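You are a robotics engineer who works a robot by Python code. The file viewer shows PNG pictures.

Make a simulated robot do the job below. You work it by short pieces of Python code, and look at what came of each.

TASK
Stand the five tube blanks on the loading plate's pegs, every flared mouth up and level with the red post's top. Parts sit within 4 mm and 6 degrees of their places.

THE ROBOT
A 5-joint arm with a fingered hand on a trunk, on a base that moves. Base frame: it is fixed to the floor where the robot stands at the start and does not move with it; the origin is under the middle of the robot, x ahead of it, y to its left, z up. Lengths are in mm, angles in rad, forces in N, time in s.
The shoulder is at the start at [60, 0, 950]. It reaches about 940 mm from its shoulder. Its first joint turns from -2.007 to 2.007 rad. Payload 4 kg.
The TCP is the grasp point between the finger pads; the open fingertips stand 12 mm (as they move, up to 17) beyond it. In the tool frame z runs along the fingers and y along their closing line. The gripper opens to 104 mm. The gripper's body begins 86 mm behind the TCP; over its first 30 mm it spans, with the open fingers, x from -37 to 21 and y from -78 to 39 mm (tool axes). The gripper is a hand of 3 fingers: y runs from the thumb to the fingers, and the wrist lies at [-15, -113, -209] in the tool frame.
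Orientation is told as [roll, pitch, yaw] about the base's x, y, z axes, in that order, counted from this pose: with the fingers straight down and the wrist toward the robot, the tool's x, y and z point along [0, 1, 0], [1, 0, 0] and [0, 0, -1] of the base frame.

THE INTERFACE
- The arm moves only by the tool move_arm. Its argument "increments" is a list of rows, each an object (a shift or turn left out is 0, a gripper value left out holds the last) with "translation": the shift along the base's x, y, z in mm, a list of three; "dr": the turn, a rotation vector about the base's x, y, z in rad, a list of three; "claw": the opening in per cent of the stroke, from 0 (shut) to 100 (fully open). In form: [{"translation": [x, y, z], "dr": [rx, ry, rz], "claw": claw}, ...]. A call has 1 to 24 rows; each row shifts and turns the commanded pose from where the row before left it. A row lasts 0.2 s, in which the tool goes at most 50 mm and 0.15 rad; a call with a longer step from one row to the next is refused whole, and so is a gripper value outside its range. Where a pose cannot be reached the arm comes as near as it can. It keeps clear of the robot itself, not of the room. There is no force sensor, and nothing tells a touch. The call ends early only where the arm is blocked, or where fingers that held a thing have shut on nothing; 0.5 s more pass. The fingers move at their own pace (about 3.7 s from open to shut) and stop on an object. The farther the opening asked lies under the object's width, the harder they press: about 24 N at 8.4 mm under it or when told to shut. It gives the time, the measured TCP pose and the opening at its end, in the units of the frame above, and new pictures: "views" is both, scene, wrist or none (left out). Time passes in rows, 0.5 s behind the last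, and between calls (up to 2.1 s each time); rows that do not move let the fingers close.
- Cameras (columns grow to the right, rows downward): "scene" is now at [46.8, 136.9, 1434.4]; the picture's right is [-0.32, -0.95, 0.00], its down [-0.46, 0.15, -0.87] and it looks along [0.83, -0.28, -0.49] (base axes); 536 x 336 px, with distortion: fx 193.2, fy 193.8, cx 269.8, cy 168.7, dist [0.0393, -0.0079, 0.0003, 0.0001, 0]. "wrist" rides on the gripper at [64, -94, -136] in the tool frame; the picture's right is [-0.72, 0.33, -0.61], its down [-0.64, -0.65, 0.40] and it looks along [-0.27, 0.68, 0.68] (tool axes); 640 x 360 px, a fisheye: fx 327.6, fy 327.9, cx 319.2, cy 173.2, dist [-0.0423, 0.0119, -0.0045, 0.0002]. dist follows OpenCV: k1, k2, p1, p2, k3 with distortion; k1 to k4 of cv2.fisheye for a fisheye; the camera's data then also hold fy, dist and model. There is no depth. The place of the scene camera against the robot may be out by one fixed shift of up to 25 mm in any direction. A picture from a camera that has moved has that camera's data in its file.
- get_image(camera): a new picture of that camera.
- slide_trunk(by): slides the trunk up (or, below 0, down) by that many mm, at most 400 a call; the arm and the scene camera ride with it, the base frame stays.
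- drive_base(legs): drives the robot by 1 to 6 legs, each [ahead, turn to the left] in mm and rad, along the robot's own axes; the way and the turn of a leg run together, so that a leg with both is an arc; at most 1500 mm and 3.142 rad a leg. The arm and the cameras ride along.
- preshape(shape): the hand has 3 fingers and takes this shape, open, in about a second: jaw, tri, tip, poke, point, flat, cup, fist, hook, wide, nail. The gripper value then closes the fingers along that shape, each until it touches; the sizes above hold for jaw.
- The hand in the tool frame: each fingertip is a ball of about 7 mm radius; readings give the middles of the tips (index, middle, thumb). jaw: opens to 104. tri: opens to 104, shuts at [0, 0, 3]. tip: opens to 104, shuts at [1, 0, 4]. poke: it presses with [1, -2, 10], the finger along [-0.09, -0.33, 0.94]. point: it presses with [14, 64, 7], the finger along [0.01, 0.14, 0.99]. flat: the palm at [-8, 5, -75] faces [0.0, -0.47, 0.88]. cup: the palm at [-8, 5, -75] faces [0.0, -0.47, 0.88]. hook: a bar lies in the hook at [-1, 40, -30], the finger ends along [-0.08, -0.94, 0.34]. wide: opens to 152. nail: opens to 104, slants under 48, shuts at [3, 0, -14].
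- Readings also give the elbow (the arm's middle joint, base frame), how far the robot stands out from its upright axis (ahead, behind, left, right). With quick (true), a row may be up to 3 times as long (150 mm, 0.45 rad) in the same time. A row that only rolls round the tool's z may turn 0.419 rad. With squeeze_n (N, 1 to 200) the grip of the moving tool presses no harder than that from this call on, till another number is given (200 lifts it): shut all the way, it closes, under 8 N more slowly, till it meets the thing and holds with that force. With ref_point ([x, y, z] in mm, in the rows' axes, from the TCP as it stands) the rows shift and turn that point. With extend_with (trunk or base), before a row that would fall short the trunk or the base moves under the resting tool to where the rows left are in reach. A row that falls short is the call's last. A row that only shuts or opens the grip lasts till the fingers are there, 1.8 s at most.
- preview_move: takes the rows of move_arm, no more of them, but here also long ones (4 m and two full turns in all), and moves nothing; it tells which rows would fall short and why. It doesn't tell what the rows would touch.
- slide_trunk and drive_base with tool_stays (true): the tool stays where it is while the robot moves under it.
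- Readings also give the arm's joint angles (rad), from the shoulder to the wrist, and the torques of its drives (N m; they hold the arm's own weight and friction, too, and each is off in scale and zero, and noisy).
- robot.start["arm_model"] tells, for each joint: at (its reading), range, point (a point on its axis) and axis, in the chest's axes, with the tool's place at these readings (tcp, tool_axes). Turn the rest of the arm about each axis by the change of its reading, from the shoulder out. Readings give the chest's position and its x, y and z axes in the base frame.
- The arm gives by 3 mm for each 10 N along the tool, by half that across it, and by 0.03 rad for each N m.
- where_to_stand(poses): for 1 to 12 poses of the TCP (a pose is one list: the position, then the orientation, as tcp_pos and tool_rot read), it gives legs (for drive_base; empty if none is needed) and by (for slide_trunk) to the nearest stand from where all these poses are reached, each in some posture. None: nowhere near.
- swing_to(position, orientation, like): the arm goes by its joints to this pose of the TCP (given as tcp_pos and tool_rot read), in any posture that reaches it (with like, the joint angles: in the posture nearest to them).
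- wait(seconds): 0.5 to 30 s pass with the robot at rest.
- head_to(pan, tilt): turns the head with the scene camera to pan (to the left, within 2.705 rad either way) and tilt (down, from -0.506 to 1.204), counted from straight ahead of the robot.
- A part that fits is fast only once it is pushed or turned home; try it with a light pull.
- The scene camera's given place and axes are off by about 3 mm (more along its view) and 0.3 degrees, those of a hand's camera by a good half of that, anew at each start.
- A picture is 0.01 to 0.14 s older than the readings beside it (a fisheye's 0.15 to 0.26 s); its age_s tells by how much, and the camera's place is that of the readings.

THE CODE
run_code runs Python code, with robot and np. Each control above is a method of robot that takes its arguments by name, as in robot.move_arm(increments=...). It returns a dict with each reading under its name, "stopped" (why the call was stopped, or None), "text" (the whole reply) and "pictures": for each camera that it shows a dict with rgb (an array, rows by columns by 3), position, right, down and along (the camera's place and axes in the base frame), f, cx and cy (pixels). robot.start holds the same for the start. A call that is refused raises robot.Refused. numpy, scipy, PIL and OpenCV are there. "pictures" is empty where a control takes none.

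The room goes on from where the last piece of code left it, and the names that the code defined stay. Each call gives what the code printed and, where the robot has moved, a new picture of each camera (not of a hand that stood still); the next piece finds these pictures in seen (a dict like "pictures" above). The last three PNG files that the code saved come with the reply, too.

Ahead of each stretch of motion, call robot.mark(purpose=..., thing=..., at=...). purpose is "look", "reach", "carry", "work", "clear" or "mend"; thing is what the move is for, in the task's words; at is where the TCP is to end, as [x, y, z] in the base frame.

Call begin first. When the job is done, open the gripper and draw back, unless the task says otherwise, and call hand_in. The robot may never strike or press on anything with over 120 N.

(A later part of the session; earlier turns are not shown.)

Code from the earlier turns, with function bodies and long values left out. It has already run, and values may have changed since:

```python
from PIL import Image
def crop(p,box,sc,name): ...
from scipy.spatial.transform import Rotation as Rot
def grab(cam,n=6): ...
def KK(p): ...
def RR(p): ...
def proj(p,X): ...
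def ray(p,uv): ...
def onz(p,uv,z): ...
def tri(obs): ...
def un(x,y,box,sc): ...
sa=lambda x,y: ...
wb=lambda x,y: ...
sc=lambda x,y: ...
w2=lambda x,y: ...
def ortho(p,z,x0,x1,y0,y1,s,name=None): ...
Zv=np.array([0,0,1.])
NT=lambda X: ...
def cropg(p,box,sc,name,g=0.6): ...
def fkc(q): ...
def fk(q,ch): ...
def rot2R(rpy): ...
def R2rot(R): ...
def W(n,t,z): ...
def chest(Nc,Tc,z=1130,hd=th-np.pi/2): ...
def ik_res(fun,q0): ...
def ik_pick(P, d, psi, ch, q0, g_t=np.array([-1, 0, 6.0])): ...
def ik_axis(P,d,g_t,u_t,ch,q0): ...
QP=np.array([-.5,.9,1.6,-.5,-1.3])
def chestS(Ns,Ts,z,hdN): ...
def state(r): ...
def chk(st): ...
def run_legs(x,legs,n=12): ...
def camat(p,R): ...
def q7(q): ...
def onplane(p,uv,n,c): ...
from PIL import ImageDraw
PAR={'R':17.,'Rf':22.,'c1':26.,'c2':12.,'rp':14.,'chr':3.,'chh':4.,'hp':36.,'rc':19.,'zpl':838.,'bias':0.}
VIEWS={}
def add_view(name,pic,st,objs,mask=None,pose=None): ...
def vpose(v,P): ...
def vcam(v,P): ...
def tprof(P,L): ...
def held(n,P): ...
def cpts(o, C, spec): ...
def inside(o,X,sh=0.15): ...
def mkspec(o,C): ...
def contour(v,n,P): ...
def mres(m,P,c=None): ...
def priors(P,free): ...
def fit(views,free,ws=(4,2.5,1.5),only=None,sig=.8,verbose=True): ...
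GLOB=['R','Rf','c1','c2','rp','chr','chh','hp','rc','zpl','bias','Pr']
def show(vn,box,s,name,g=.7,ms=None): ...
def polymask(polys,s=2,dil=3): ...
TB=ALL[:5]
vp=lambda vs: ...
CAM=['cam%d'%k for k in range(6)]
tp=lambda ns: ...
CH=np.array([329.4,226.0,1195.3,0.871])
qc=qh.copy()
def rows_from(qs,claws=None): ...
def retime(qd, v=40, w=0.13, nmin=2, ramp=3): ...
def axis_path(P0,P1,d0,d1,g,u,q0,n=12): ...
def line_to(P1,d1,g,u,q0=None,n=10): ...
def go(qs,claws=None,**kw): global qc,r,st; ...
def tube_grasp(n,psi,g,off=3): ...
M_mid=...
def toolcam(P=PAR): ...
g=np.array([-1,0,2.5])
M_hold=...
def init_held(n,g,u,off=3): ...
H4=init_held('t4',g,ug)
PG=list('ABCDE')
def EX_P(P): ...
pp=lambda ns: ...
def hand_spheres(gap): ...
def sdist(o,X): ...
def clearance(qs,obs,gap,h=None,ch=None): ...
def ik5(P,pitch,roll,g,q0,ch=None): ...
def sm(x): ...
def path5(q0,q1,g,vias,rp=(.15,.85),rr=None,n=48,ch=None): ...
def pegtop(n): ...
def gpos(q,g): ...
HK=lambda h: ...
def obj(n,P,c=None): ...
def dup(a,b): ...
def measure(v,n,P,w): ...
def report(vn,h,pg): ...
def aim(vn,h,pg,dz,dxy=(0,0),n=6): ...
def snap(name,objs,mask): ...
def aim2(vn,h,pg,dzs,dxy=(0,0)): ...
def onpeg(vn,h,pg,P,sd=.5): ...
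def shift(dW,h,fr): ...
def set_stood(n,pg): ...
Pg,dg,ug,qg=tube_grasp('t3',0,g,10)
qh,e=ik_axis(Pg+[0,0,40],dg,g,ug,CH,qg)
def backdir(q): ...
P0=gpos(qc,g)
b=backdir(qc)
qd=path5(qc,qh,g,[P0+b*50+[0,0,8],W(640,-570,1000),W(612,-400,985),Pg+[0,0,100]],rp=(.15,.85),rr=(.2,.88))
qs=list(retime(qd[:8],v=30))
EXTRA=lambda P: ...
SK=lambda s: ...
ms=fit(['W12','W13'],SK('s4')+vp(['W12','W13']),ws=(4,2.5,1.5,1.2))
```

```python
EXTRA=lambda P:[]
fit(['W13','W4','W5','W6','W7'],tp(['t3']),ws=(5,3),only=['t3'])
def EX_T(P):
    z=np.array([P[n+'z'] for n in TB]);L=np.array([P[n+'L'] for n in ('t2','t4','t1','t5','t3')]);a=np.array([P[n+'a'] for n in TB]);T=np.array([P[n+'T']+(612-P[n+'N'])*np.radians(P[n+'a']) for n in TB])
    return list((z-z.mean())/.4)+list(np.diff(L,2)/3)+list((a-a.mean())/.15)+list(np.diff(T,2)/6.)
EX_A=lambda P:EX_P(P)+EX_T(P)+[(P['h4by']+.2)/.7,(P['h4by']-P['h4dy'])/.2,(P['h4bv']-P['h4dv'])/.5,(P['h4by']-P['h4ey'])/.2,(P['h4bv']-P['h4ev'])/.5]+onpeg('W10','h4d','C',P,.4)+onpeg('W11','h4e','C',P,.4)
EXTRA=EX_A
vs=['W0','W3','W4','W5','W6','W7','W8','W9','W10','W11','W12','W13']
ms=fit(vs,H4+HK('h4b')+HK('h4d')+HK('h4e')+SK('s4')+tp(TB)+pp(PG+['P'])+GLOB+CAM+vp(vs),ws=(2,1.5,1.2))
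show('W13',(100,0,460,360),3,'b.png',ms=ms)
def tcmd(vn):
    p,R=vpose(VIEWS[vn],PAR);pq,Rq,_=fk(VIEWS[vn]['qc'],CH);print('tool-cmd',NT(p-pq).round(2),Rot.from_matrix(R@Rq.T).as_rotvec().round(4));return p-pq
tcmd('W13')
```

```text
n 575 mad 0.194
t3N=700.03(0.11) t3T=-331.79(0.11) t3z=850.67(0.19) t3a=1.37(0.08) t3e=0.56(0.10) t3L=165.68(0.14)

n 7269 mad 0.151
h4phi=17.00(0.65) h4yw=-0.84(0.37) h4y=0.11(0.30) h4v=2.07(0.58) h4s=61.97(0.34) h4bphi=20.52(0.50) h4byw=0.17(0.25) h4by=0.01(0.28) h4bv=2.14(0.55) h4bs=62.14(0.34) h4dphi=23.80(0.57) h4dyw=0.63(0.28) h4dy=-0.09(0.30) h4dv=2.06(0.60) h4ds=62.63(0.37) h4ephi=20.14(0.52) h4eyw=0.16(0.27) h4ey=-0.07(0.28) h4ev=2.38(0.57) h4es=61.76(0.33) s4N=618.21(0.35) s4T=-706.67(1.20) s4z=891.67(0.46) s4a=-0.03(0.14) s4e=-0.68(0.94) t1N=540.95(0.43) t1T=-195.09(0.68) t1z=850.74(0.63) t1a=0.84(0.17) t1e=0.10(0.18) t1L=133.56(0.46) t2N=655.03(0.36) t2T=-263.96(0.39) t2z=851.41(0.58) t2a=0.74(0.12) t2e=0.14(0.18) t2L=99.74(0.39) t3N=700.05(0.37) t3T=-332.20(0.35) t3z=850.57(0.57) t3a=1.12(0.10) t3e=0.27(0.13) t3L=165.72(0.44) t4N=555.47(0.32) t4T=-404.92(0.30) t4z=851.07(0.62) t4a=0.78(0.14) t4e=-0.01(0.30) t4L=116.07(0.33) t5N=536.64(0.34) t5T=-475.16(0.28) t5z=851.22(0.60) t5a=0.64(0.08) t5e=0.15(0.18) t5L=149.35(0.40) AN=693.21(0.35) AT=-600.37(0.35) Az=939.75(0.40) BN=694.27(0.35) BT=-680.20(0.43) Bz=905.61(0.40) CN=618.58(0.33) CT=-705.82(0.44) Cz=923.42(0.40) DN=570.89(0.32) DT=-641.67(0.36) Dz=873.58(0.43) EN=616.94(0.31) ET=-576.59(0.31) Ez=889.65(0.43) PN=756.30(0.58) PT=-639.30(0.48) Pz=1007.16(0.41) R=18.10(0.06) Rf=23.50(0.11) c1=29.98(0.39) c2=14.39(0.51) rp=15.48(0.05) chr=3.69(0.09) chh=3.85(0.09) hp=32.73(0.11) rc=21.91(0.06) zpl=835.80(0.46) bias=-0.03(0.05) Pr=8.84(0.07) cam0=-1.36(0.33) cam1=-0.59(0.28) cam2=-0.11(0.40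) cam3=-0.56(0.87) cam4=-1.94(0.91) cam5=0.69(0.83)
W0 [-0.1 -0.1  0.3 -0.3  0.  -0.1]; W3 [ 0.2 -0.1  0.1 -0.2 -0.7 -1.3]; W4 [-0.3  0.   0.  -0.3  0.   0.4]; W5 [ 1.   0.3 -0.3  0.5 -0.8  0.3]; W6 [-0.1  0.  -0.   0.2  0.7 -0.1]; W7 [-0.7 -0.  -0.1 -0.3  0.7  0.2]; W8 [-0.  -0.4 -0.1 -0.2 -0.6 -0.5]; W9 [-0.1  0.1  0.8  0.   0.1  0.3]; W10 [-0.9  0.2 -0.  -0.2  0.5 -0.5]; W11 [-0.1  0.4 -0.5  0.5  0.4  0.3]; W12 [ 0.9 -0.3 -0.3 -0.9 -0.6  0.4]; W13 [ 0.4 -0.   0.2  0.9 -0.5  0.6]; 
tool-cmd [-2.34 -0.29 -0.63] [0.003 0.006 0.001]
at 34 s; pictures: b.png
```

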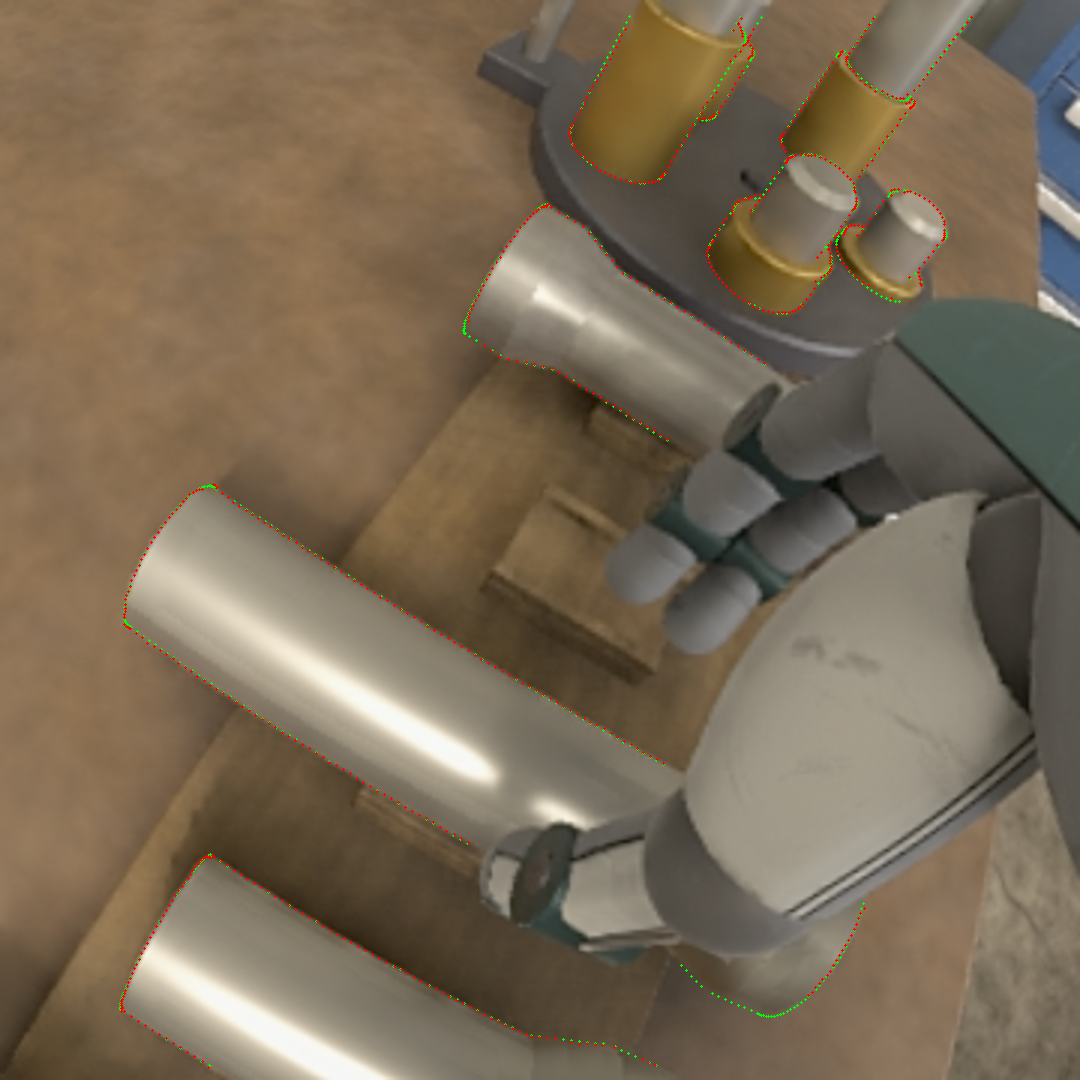

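```python
Pg,dg,ug,qg=tube_grasp('t3',0,g,10);init_held('t3',g,ug,10)
qd=[qc]+line_to(Pg-tcmd('W13'),dg,g,ug);clearance(qd,['t2','t3'],52)
qs=list(retime(qd,v=20))
go(qs+[qs[-1]],[None]*len(qs)+[0])
snap('W14',['t2','t5','s4','h3']+PG,M_hold)
def fit_held(vn,h,ws=(5,3,2,1.3),ex=None):
    global EXTRA
    t=VIEWS[vn]['st']['tips'];y0=((t[0,1]+t[1,1])/2+t[2,1])/2+.85
    EXTRA=lambda P:[(P[h+'y']-y0)/.4]+(ex(P) if ex else [])
    return fit([vn],HK(h)+vp([vn]),ws=ws)
ms=fit_held('W14','h3');show('W14',(60,0,460,360),3,'b.png',ms=ms)
```

```text
tool-cmd [-2.34 -0.29 -0.63] [0.003 0.006 0.001]
11 clear: hand-t2 5@10, hand-t3 8@10, hand-bench 14@10
t 37.4 n 6 NT [ 610.5 -334.4  852.2] err [ 0.5 -0.7 -2.1] [ 0.002 -0.002 -0.   ] dq [ 0.001  0.004 -0.002 -0.002  0.001] gap 27.0 [[6.1, 20.6, 3.6], [-11.4, 21.2, 3.5], [0.1, -22.9, 2.5]] tq [  1.96 -19.5   -0.99  -0.55   0.15]
["joints allow a turn about the tool's z of: [0.0, 0.0]"]
n 738 mad 0.136
h3phi=13.01(0.29) h3yw=0.17(0.19) h3y=-0.78(0.09) h3v=1.72(0.13) h3s=90.10(0.17)
W14 [-0.6 -1.   0.7 -0.5  0.1  0. ];
at 37 s; pictures: scene, wrist, b.png
```

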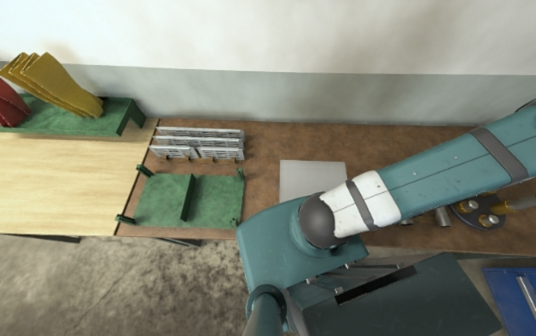

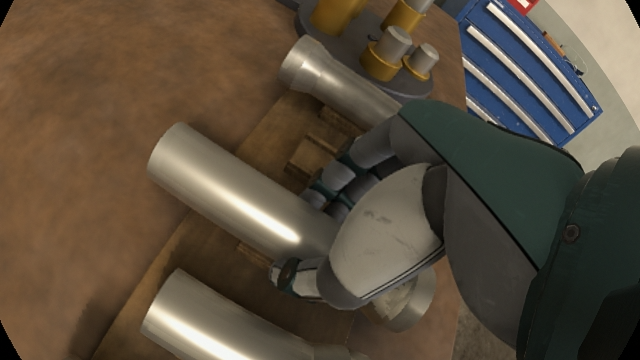

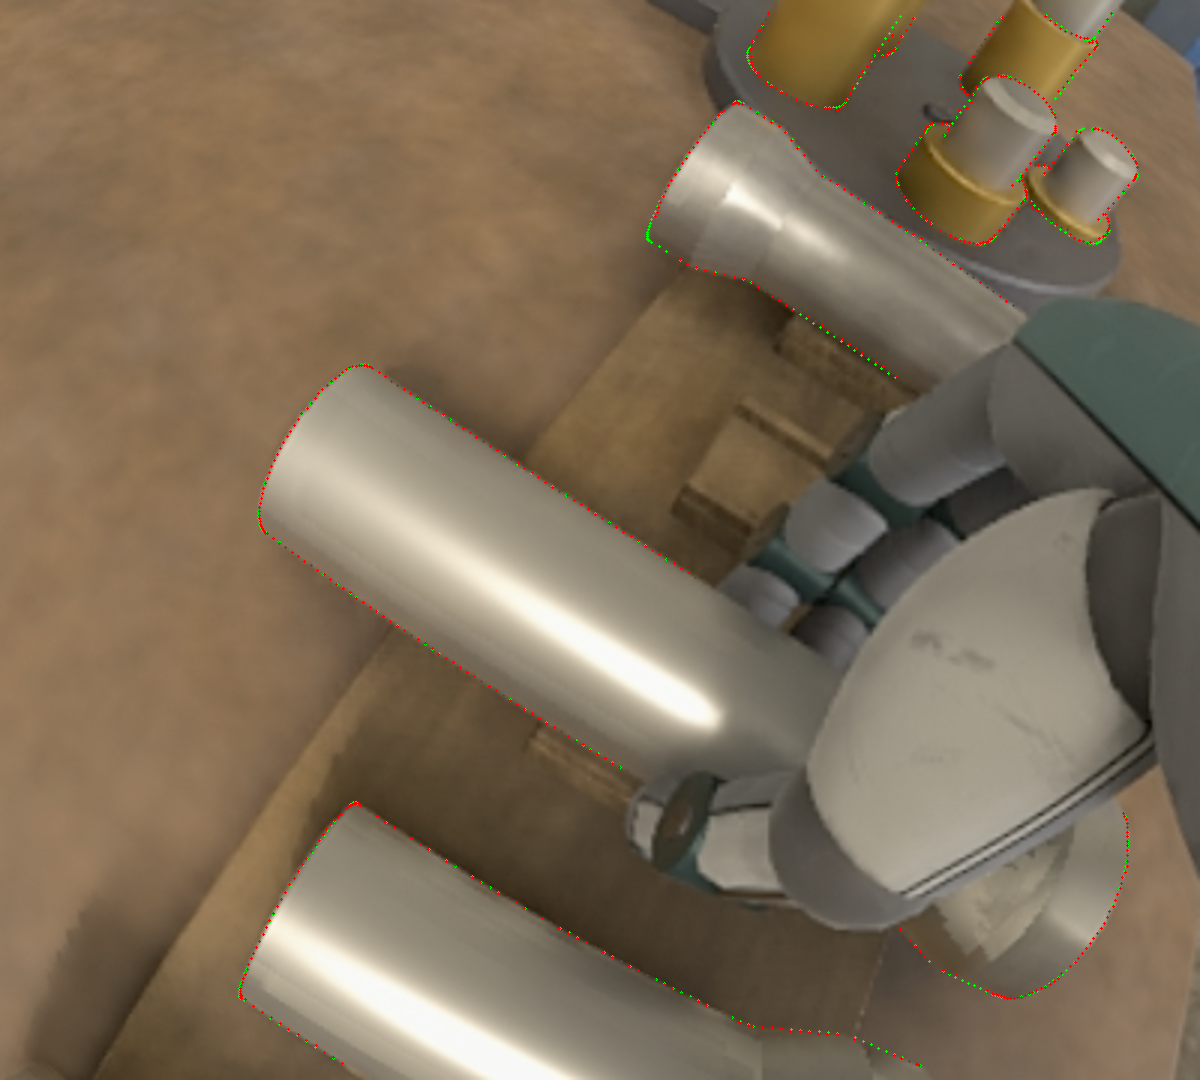

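```python
dup('h3','h3b');PAR['h3bphi']+=2.5
e_t,u_t=held('h3b',PAR)
q1,e=ik_axis(pegtop('D')+W(.5,1.3,30),-Zv,e_t,u_t,CH,QP+[2,0,0,0,0]);print(q1,e)
q2,e=ik_axis(pegtop('D')+[0,0,-32],-Zv,e_t,u_t,CH,q1)
P0,P1=gpos(qc,g),gpos(q1,g);print(NT(P0),NT(P1))
qd=path5(qc,q1,g,[P0+[0,0,80],W(600,-380,1020),W(565,-590,1025)],rp=(.12,.85))
qs=retime(qd,w=.135);clearance(qd,['t1','t2','t5','s4']+PG+['P'],29,'h3b');print(len(qs),np.array(qd).min(0),np.array(qd).max(0),robot.preview_move(increments=rows_from(qs[:24]))['text'])
```

```text
[ 1.73   0.939  1.744 -0.895 -1.408] 3.938235344204533e-13
[ 609.546 -333.723  851.631] [ 571.681 -641.573  993.97 ]
49 clear: tube-bench 4@0, hand-t2 10@0, hand-bench 14@0, tube-t2 24@0, hand-s4 29@48, tube-D 30@48, tube-E 38@42, tube-s4 41@48, tube-C 43@48
20 [ 1.625  0.367  1.744 -1.027 -1.408] [ 1.73   0.939  2.474 -0.47   0.371] every row is in reach
fingertips at the last pose, as now bent (base frame): [[829.0, -290.0, 986.0], [830.0, -295.0, 1002.0], [786.0, -293.0, 992.0]]
at 37 s; pictures: scene, wrist
```

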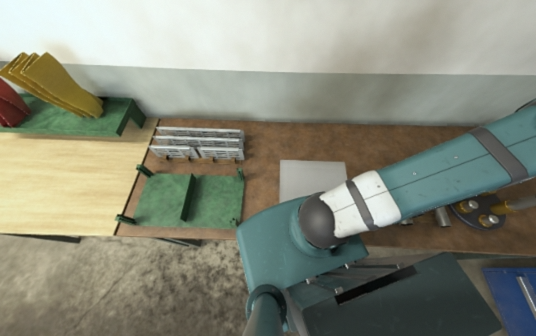

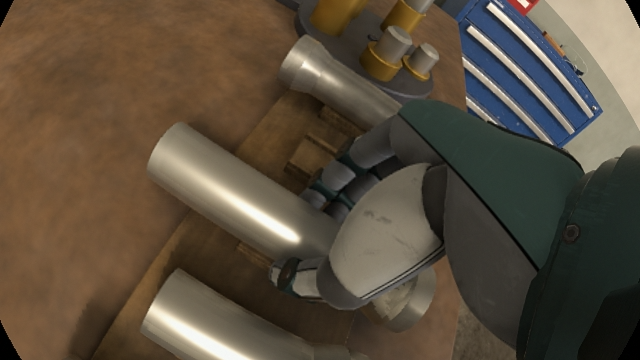

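```python
robot.mark(purpose="carry",thing="167 mm tube blank onto the lowest peg",at=fk(q2,CH)[0].round().tolist())
go(retime(qd,w=.135,ramp=4))
snap('W15',['s4','h3b']+PG+['P'],M_hold)
ms=fit_held('W15','h3b',ws=(8,5,3,2,1.3));show('W15',(0,0,460,360),3,'b.png',ms=ms);report('W15','h3b','D');
```

```text
t 42.6 n 21 NT [ 574.6 -639.2  992.3] err [ 1.8 -0.1 -1.4] [-0.002  0.     0.003] dq [-0.     0.003  0.    -0.006 -0.   ] gap 26.2 [[5.9, 20.0, 4.0], [-11.4, 21.2, 3.5], [0.1, -22.9, 2.5]] tq [  1.74 -27.96  -6.04  -1.59   0.14]
["joints allow a turn about the tool's z of: [0.0, -0.349]"]
n 842 mad 0.164
h3bphi=15.46(0.33) h3byw=-0.53(0.19) h3by=-0.88(0.08) h3bv=1.95(0.12) h3bs=90.83(0.21)
W15 [-1.2 -0.5 -1.7  0.2  0.4 -2.5]; 
end-peg [-0.7   1.45 26.59] tilt deg [ 0.71 -0.27] tool-cmd [ 0.1  -0.11 -2.68] [-0.002  0.001 -0.   ]
at 43 s; pictures: scene, wrist, b.png
```

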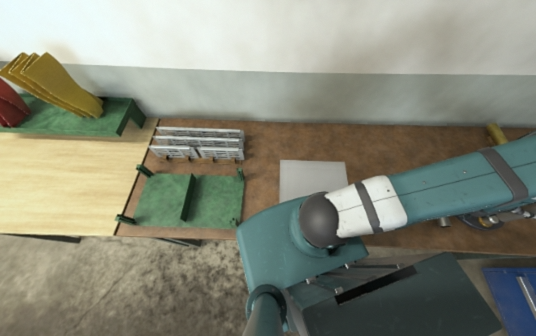

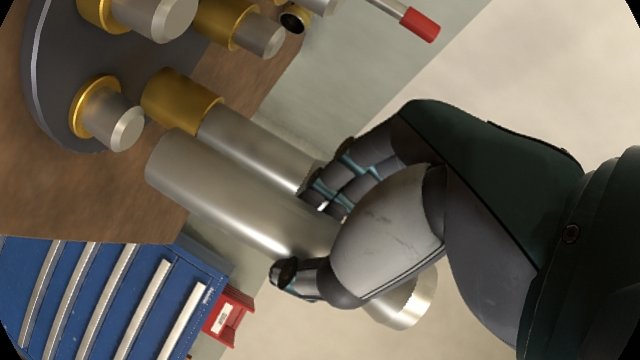

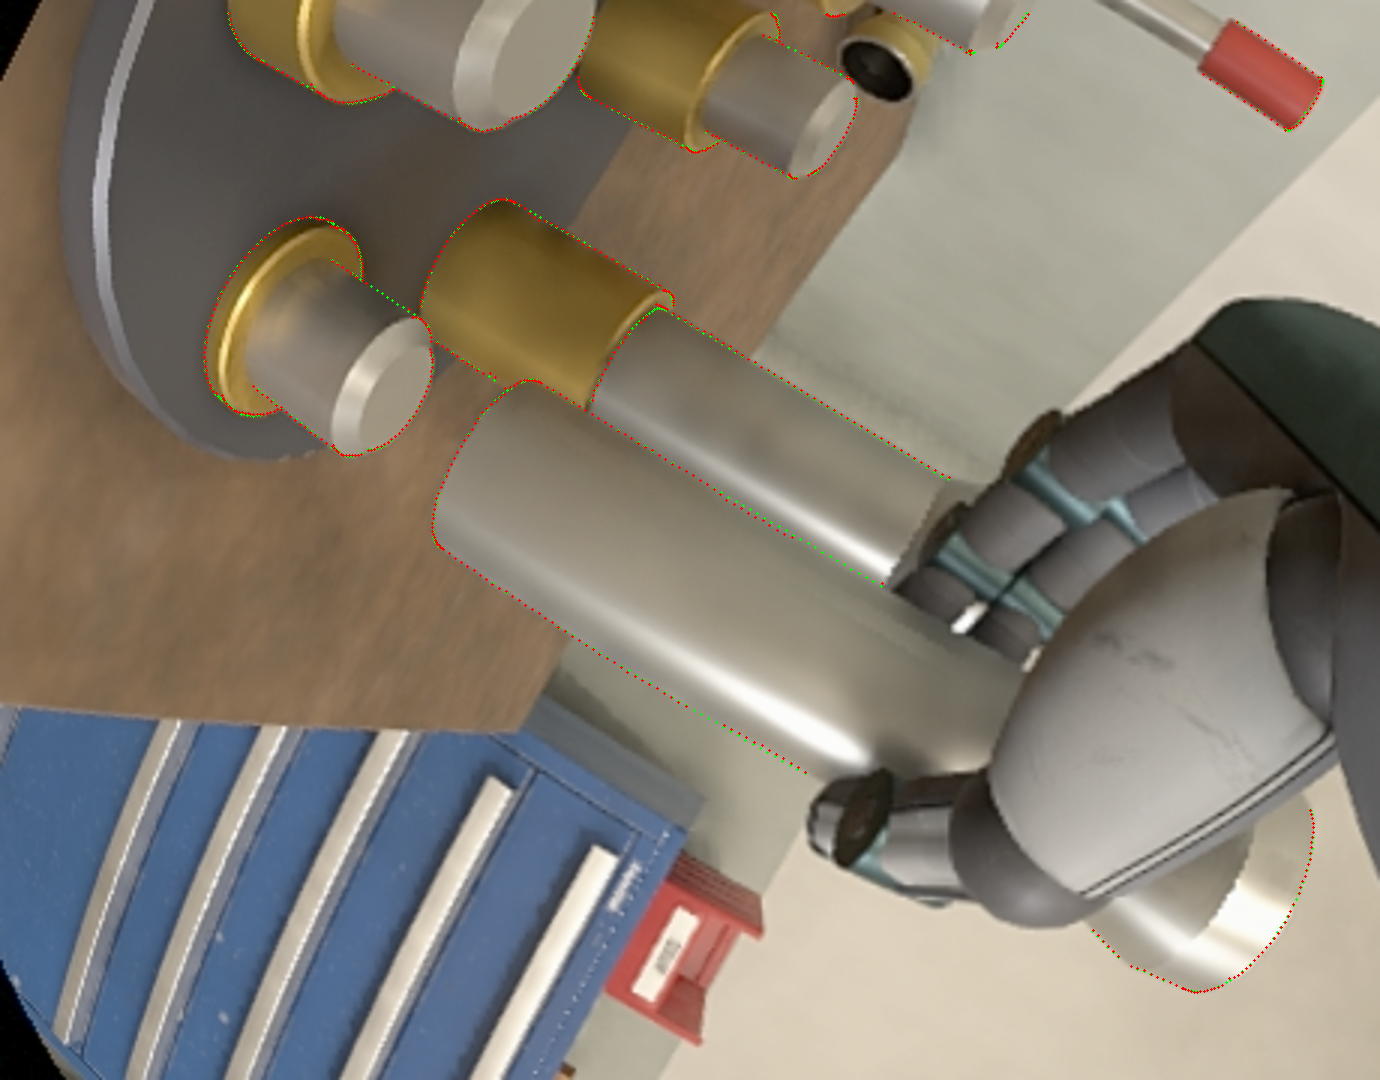

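```python
go(retime(aim('W15','h3b','D',3,(0,-.4)),v=20))
snap('W16',['s4','h3b']+PG+['P'],M_hold)
ms=fit_held('W16','h3b');show('W16',(0,0,460,360),3,'b.png',ms=ms);report('W16','h3b','D');
qs=aim2('W16','h3b','D',[1,-2,-6,-11,-17,-23,-28,-31.5]);clearance(qs,['t5','s4','A','B','E','P'],30,'h3b')
```

```text
t 43.6 n 3 NT [ 573.  -638.9  969.4] err [ 0.5  1.7 -0.7] [0.003 0.002 0.   ] dq [-0.002 -0.     0.001  0.001  0.   ] gap 26.2 [[5.9, 20.0, 4.0], [-11.4, 21.2, 3.5], [0.1, -22.9, 2.5]] tq [  1.56 -28.74  -5.76  -1.76   0.1 ]
["joints allow a turn about the tool's z of: [0.0, -0.349]"]
n 863 mad 0.169
h3bphi=15.57(0.34) h3byw=-0.47(0.19) h3by=-0.94(0.09) h3bv=1.80(0.13) h3bs=91.02(0.22)
W16 [-0.6 -0.6  1.6 -0.1 -1.8 -1.1]; 
end-peg [0.59 0.29 6.39] tilt deg [-0.09 -0.06] tool-cmd [0.54 0.32 0.9 ] [0.002 0.001 0.   ]
8 clear: hand-t5 13@7, tube-bench 15@7, hand-s4 32@0, tube-s4 35@7, hand-A 38@7, hand-E 40@7, tube-E 41@7, hand-bench 54@7, hand-B 70@7
at 44 s; pictures: scene, wrist, b.png
```

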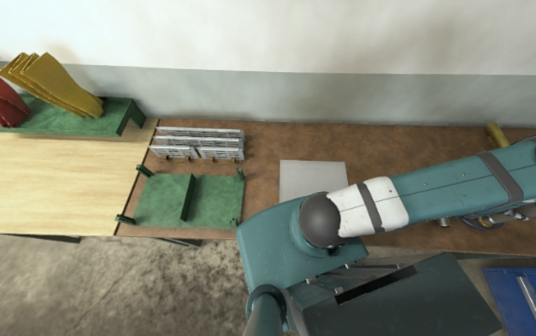

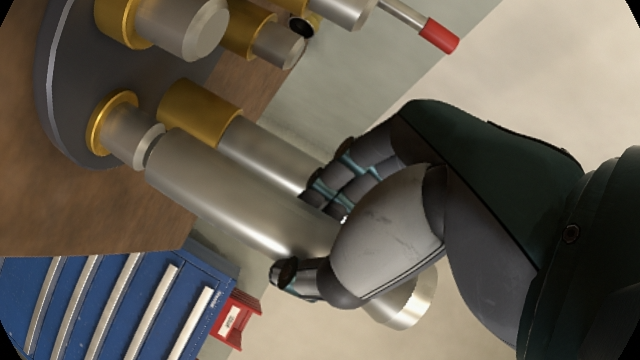

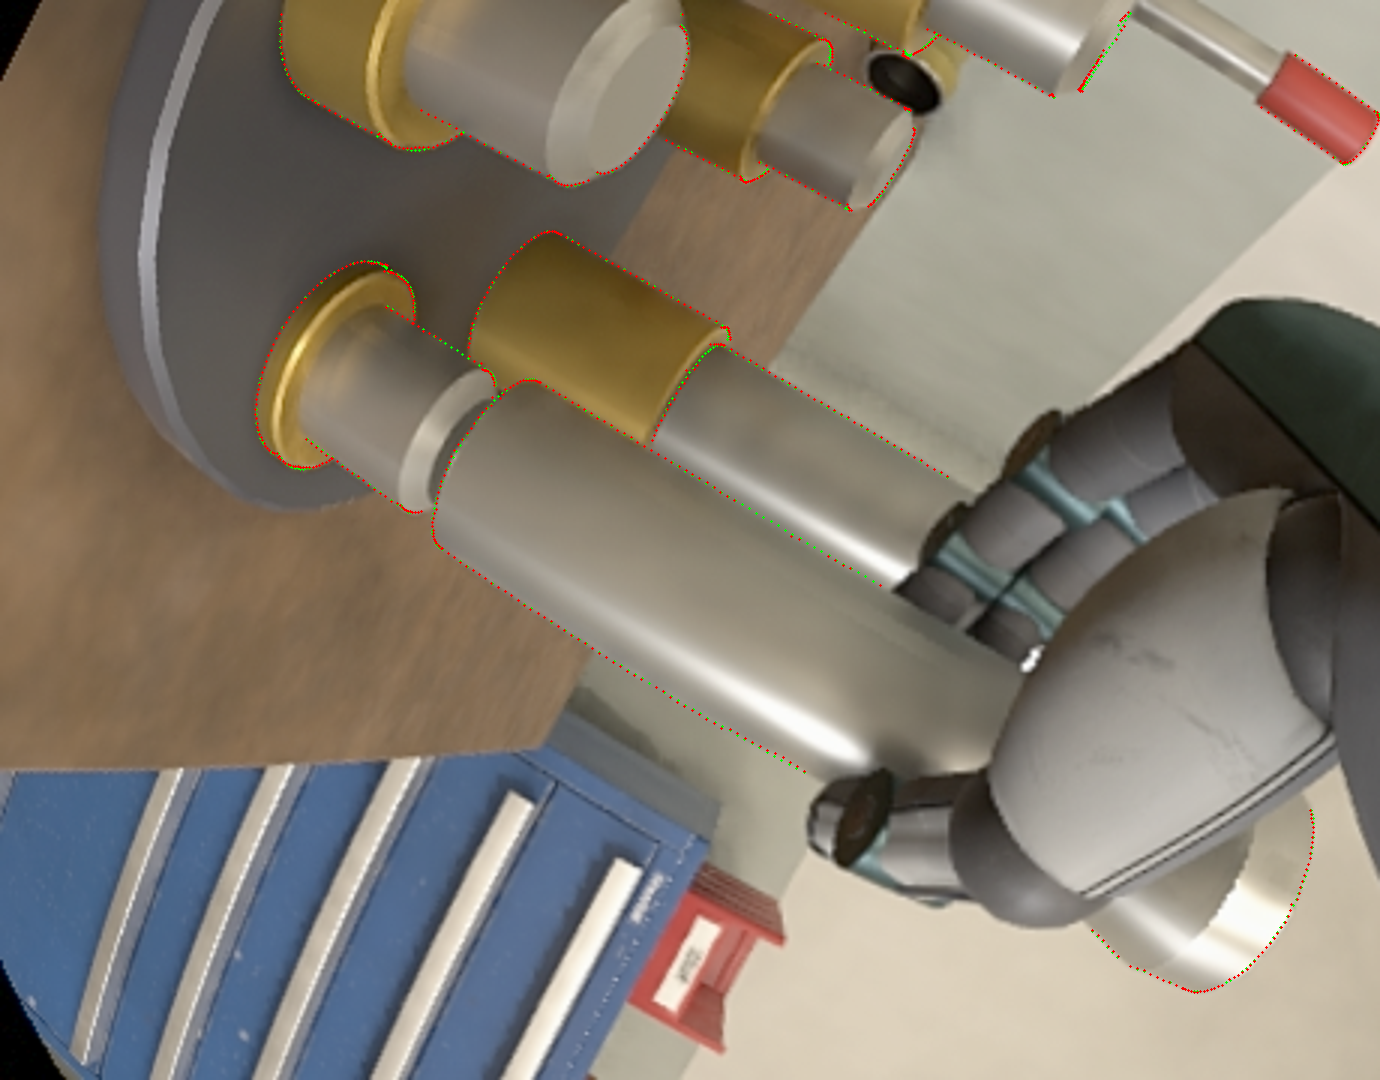

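```python
go(aim2('W16','h3b','D',[2,-2,-6,-11,-17,-23,-28,-30.5],(.3,0)))
dup('h3b','h3c');snap('W17',['s4','h3c']+PG+['P'],M_hold)
ms=fit_held('W17','h3c');show('W17',(0,0,560,360),2.5,'b.png',ms=ms);report('W17','h3c','D');
set_stood('t3','D')
def chb(b): return CH-np.array([b*np.cos(CH[3]),b*np.sin(CH[3]),0,0])
for psi in (8,14,20):
    Pg,dg,ug,qg=tube_grasp('t1',psi,g,3);init_held('t1',g,ug,3);PAR['h1phi']+=3;e_t,u_t=held('h1',PAR);print('psi',psi,round(PAR['h1phi'],1),qg);clearance([qg],['t1','t2'],52)
    for b in (350,400,430):
        q2,e=ik_axis(pegtop('B')+[0,0,-32],-Zv,e_t,u_t,chb(b),QP+[1.6,0,0,0,0]);print(b,q2,e)
        clearance([q2],['t5','A','E','P','s4','s3'],52,'h1',chb(b))
```

```text
t 45.4 n 8 NT [ 572.6 -640.4  932.4] err [ 0.3  0.4 -0.8] [ 0.004 -0.002  0.001] dq [-0.001  0.     0.003 -0.001  0.002] gap 26.3 [[5.9, 20.0, 4.0], [-11.4, 21.2, 3.5], [0.1, -22.9, 2.5]] tq [  2.38 -27.58  -4.72  -1.34   0.13]
["joints allow a turn about the tool's z of: [0.0, -0.349]"]
n 845 mad 0.159
h3cphi=15.63(0.35) h3cyw=-0.50(0.19) h3cy=-0.93(0.08) h3cv=1.86(0.12) h3cs=90.87(0.21)
W17 [-0.6 -0.8  1.2 -0.7 -1.  -1.4]; 
end-peg [  0.16  -0.77 -30.49] tilt deg [-0.09  0.07] tool-cmd [ 0.28 -0.28  0.76] [ 0.002 -0.001 -0.001]
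psi 8 31.9 [ 1.272  0.927  1.901  0.995 -2.281]
1 clear: hand-bench 7@0, hand-t1 7@0, hand-t2 9@0
350 [ 1.165  1.261  0.997 -0.251 -1.212] 3.506729197550383e-13
1 clear: hand-P 6@0, hand-s4 22@0, hand-A 24@0, hand-s3 31@0, tube-s4 34@0, tube-A 40@0, tube-P 42@0, tube-bench 48@0, hand-E 62@0
400 [ 1.111  1.336  0.839 -0.168 -1.212] 1.1552794886286104e-12
1 clear: hand-P 8@0, hand-s4 21@0, hand-A 22@0, hand-s3 25@0, tube-s4 35@0, tube-A 40@0, tube-P 42@0, tube-bench 48@0, hand-E 62@0
430 [ 1.08   1.4    0.708 -0.1   -1.212] 5.442735524395338e-13
1 clear: hand-P 8@0, hand-s4 20@0, hand-s3 22@0, hand-A 22@0, tube-s4 35@0, tube-A 40@0, tube-P 42@0, tube-bench 48@0, hand-E 62@0
psi 14 26.2 [ 1.273  0.842  2.028  0.81  -2.305]
1 clear: hand-bench 4@0, hand-t1 7@0, hand-t2 11@0
350 [ 1.163  1.27   1.038 -0.377 -1.283] 1.0050309705241753e-11
1 clear: hand-P 8@0, hand-A 16@0, hand-s4 21@0, hand-s3 31@0, tube-s4 34@0, tube-A 40@0, tube-P 42@0, tube-bench 48@0, hand-E 49@0
400 [ 1.109  1.34   0.89  -0.298 -1.283] 3.800143998443156e-13
1 clear: hand-P 9@0, hand-A 15@0, hand-s4 20@0, hand-s3 24@0, tube-s4 35@0, tube-A 40@0, tube-P 42@0, tube-bench 48@0, hand-E 50@0
430 [ 1.078  1.396  0.772 -0.237 -1.283] 1.1791418903145576e-10
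1 clear: hand-P 10@0, hand-A 14@0, hand-s4 20@0, hand-s3 21@0, tube-s4 34@0, tube-A 40@0, tube-P 42@0, tube-bench 48@0, hand-E 50@0
Traceback (most recent call last):
  File "code39", line 8, in <module>
    Pg,dg,ug,qg=tube_grasp('t1',psi,g,3);init_held('t1',g,ug,3);PAR['h1phi']+=3;e_t,u_t=held('h1',PAR);print('psi',psi,round(PAR['h1phi'],1),qg);clearance([qg],['t1','t2'],52)
                ~~~~~~~~~~^^^^^^^^^^^^^^
  File "code19", line 41, in tube_grasp
    q,e,u=ik_pick(P,-d,np.radians(psi),CH,(QF if tubes0[n][2]<0 else QN)+[2,0,0,0,0],g);assert e<.1,e
                                                                                               ^^^^
AssertionError: 41.57661616113492
at 45 s; pictures: scene, wrist, b.png
```

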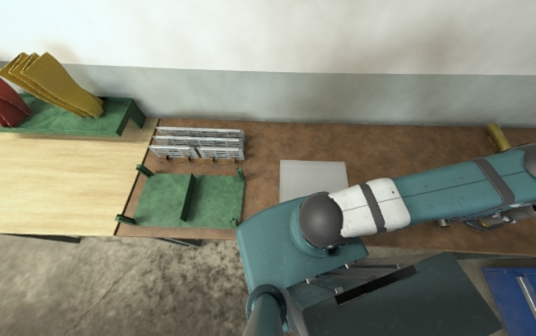

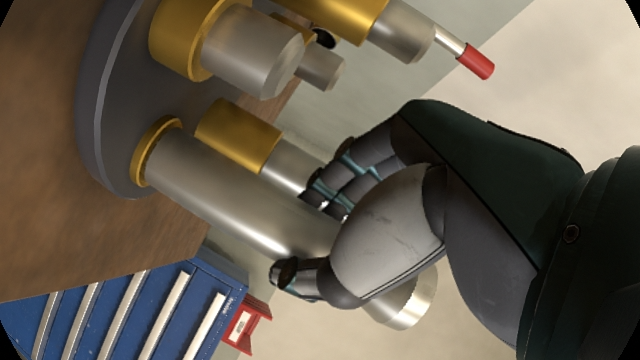

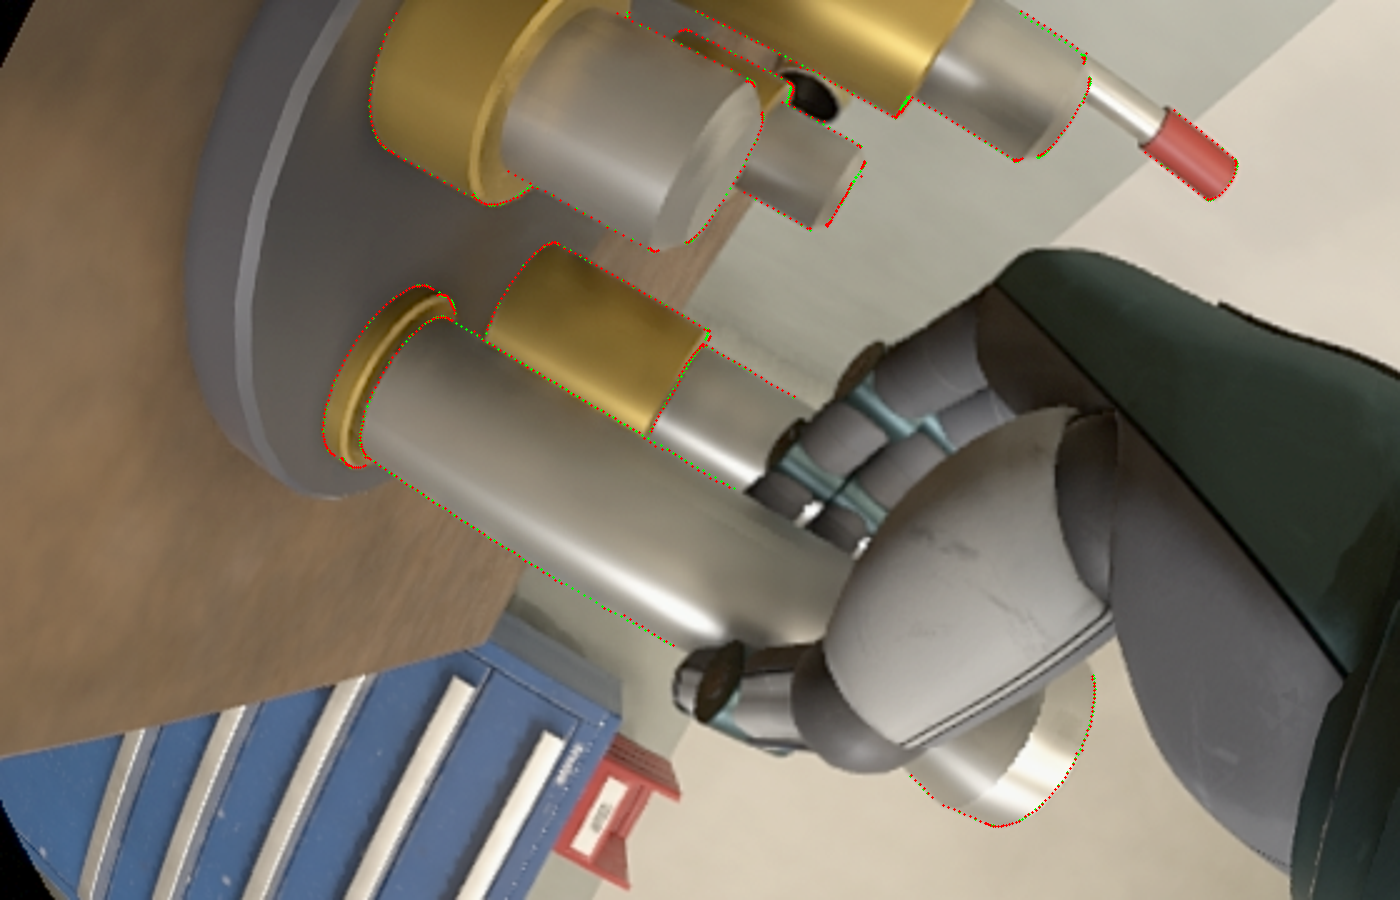

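```python
c13=vcam(VIEWS['W13'],PAR);c7=vcam(VIEWS['W7'],PAR);c14=vcam(VIEWS['W14'],PAR)
for z in (830,833,836,839):
    print(z,[NT(onz(c13,un(*q,(100,0),3),np.array(z))).round(1) for q in [(493,568),(555,487),(657,668)]],NT(onz(c7,un(493,792,(70,0),3),np.array(z))).round(1))
print(NT(tri([(c13,un(493,568,(100,0),3)),(c14,un(685,485,(60,0),3))])[0]),NT(tri([(c13,un(555,487,(100,0),3)),(c14,un(748,397,(60,0),3))])[0]))
tc=toolcam();im=Image.fromarray(VIEWS['W13']['pic']['rgb']).resize((1280,720),Image.BICUBIC);d=ImageDraw.Draw(im)
for s_ in hand_spheres(52)[:48]:
    t=s_[:3];dr=t-tc['position'];dr/=np.linalg.norm(dr);e1=np.cross(dr,[1,0,0]);e1/=np.linalg.norm(e1);e2=np.cross(dr,e1);a=np.linspace(0,6.283,40)[:,None]
    d.line([tuple(x) for x in (proj(tc,t+s_[3]*(np.cos(a)*e1+np.sin(a)*e2))+.5)*2-.5],fill=(0,255,0))
im.save('a.png')
for q in [(797,225),(820,200),(870,203),(950,232)]: print([onplane(tc,w2(*q),[1,0,0],x).round() for x in (15,20,24)])
```

```text
830 [array([ 639. , -392.7,  830. ]), array([ 636.8, -428.6,  830. ]), array([ 587.7, -393.5,  830. ])] [ 589.6 -418.7  830. ]
833 [array([ 639. , -390.5,  833. ]), array([ 636.8, -426. ,  833. ]), array([ 588.3, -391.4,  833. ])] [ 589.7 -419.8  833. ]
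836 [array([ 638.9, -388.4,  836. ]), array([ 636.7, -423.3,  836. ]), array([ 589. , -389.2,  836. ])] [ 589.7 -420.8  836. ]
839 [array([ 638.9, -386.2,  839. ]), array([ 636.7, -420.6,  839. ]), array([ 589.7, -387. ,  839. ])] [ 589.8 -421.8  839. ]
[ 639.053 -391.509  831.671] [ 637.397 -422.761  836.67 ]
[array([ 15.,  36., -71.]), array([ 20.,  23., -78.]), array([ 24.,  12., -83.])]
[array([ 15.,  42., -77.]), array([ 20.,  28., -83.]), array([ 24.,  16., -88.])]
[array([ 15.,  23., -93.]), array([ 20.,  11., -98.]), array([  24.,    1., -101.])]
[array([  15.,   -5., -111.]), array([  20.,  -14., -114.]), array([  24.,  -21., -116.])]
at 45 s; pictures: a.png
```

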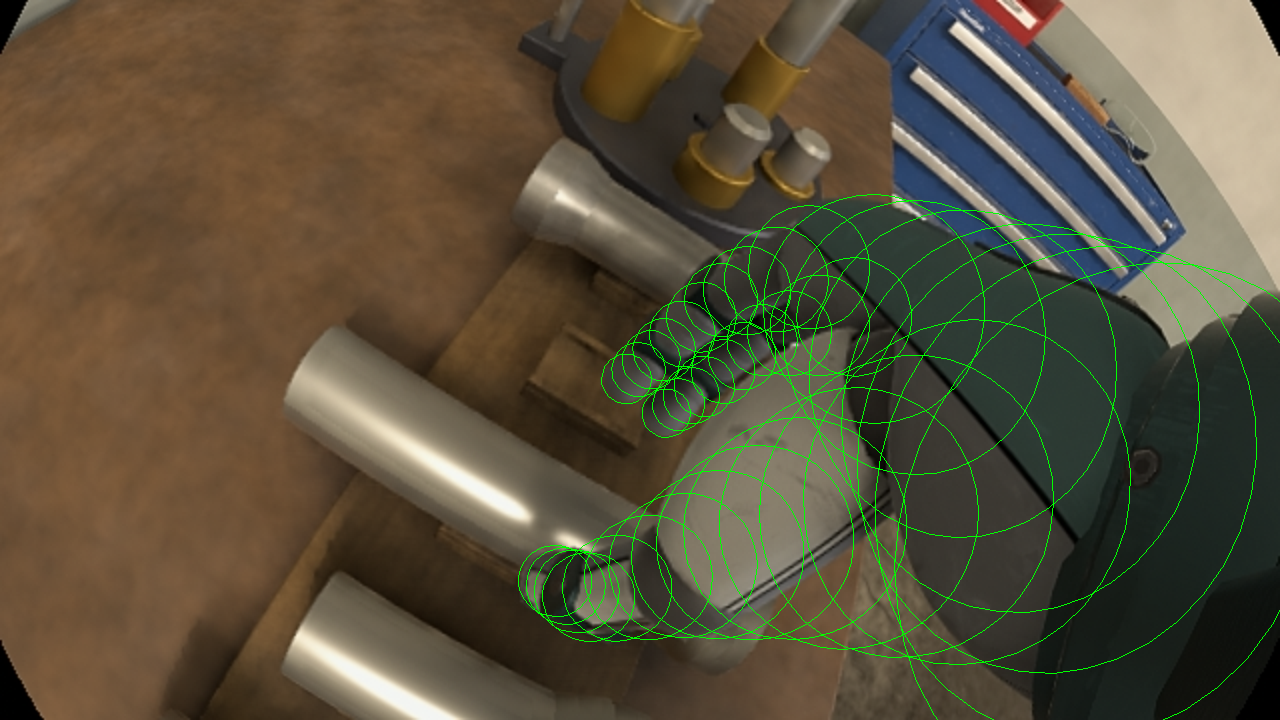

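```python
_hs=hand_spheres
def hand_spheres(gap): return np.r_[_hs(gap),[[6,-28,-64,17],[6,-27,-82,18]]]
g1=np.array([-1,0,3.8])
Pg,dg,ug,qg=tube_grasp('t1',6,g1,3);init_held('t1',g1,ug,3);print(PAR['h1phi'],qg)
qh,e=ik_axis(Pg+[0,0,40],dg,g1,ug,CH,qg)
P0=gpos(qc,g);b=backdir(qc)
qd=path5(qc,qh,g,[P0+b*50+[0,0,12],W(605,-510,985),W(612,-300,975),Pg+[0,0,100]],rp=(.1,.85),rr=(.15,.88))
clearance(qd,['t1','t2','t5','s4','s3']+PG+['P'],51)
qs=retime(qd[6:],w=.14);print(len(qs),np.array(qd).min(0),np.array(qd).max(0))
print(robot.preview_move(increments=rows_from(qd[2::2]))['text'])
```

```text
30.909455278709615 [ 1.27   0.955  1.858  1.059 -2.272]
49 clear: hand-s3 6@0, hand-t5 14@0, hand-t1 19@48, hand-s4 24@0, hand-C 29@0, hand-A 30@5, hand-t2 31@48, hand-E 41@0, hand-bench 49@48
22 [ 1.27   0.52   1.657 -1.055 -2.272] [ 1.732  1.098  2.031  1.268 -1.398]
every row is in reach
fingertips at the last pose, as now bent (base frame): [[614.0, 135.0, 892.0], [627.0, 142.0, 883.0], [640.0, 101.0, 894.0]]
at 45 s; pictures: scene, wrist
```

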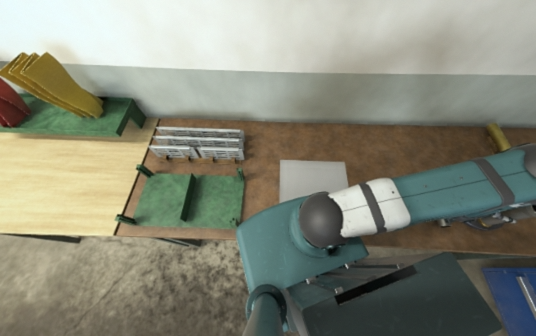

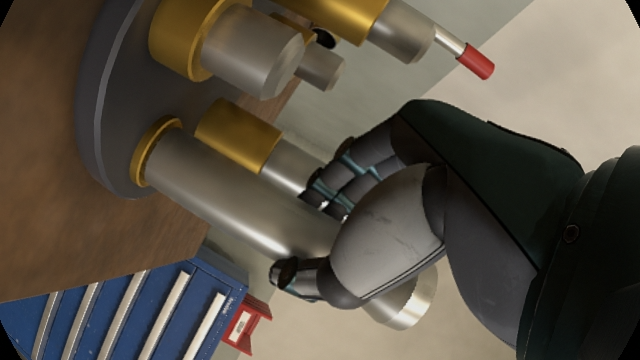

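```python
robot.mark(purpose="clear",thing="167 mm tube blank on its peg",at=fk(qd[6],CH)[0].round().tolist())
qs=list(retime(qd[:7],v=30));go([qc]+qs,[50]+[None]*len(qs))
snap('W18',PG+['P','s4','s3'],M_mid)
robot.mark(purpose="reach",thing="133 mm tube blank",at=fk(qg,CH)[0].round().tolist())
go(retime(qd[6:],w=.14))
snap('W19',['t1','t2'],M_mid)
EXTRA=lambda P:[]
ms=fit(['W18'],SK('s3')+vp(['W18']),ws=(4,2.5,1.5,1.2));show('W18',(0,0,640,360),2,'a.png',ms=ms)
EXTRA=EX_T
ms=fit(['W19','W4','W5','W6'],tp(['t1'])+vp(['W19']),ws=(5,3,2,1.3));show('W19',(0,0,640,360),2,'b.png',ms=ms);tcmd('W19')
```

```text
t 47.7 n 5 NT [ 590.5 -596.   945.7] err [ 0.5 -0.  -1.5] [-0.    -0.007  0.001] dq [-0.001  0.005  0.    -0.008  0.005] gap 51.8 [[5.2, 32.9, 2.9], [-11.0, 33.7, 3.8], [0.4, -34.2, 2.4]] tq [  2.03 -24.16  -4.15  -1.09   0.18]
["joints allow a turn about the tool's z of: [0.0, -0.349]"]
t 52.6 n 22 NT [ 613.  -193.9  895.5] err [ 1.2 -0.2  0.9] [-0.005  0.003 -0.002] dq [-0.005 -0.001 -0.002  0.002  0.01 ] gap 51.8 [[5.2, 32.9, 2.9], [-11.0, 33.7, 3.8], [0.4, -34.2, 2.4]] tq [  2.32 -21.26  -2.37   0.79   0.06]
["joints allow a turn about the tool's z of: [0.0, 0.0]"]
n 881 mad 0.191
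s3N=570.62(0.14) s3T=-640.33(1.21) s3z=841.03(0.29) s3a=-0.11(0.09) s3e=-0.19(0.80)
W18 [-0.2  0.6  0.7 -0.1 -1.1 -1.1]; 
n 1731 mad 0.157
t1N=540.51(0.16) t1T=-195.23(0.21) t1z=850.86(0.21) t1a=0.77(0.13) t1e=0.10(0.17) t1L=133.86(0.28)
W19 [-0.3  0.7 -0.   0.5  0.  -0.3]; 
tool-cmd [1.52 0.27 1.04] [-0.005  0.002 -0.   ]
at 53 s; pictures: scene, wrist, a.png, b.png
```

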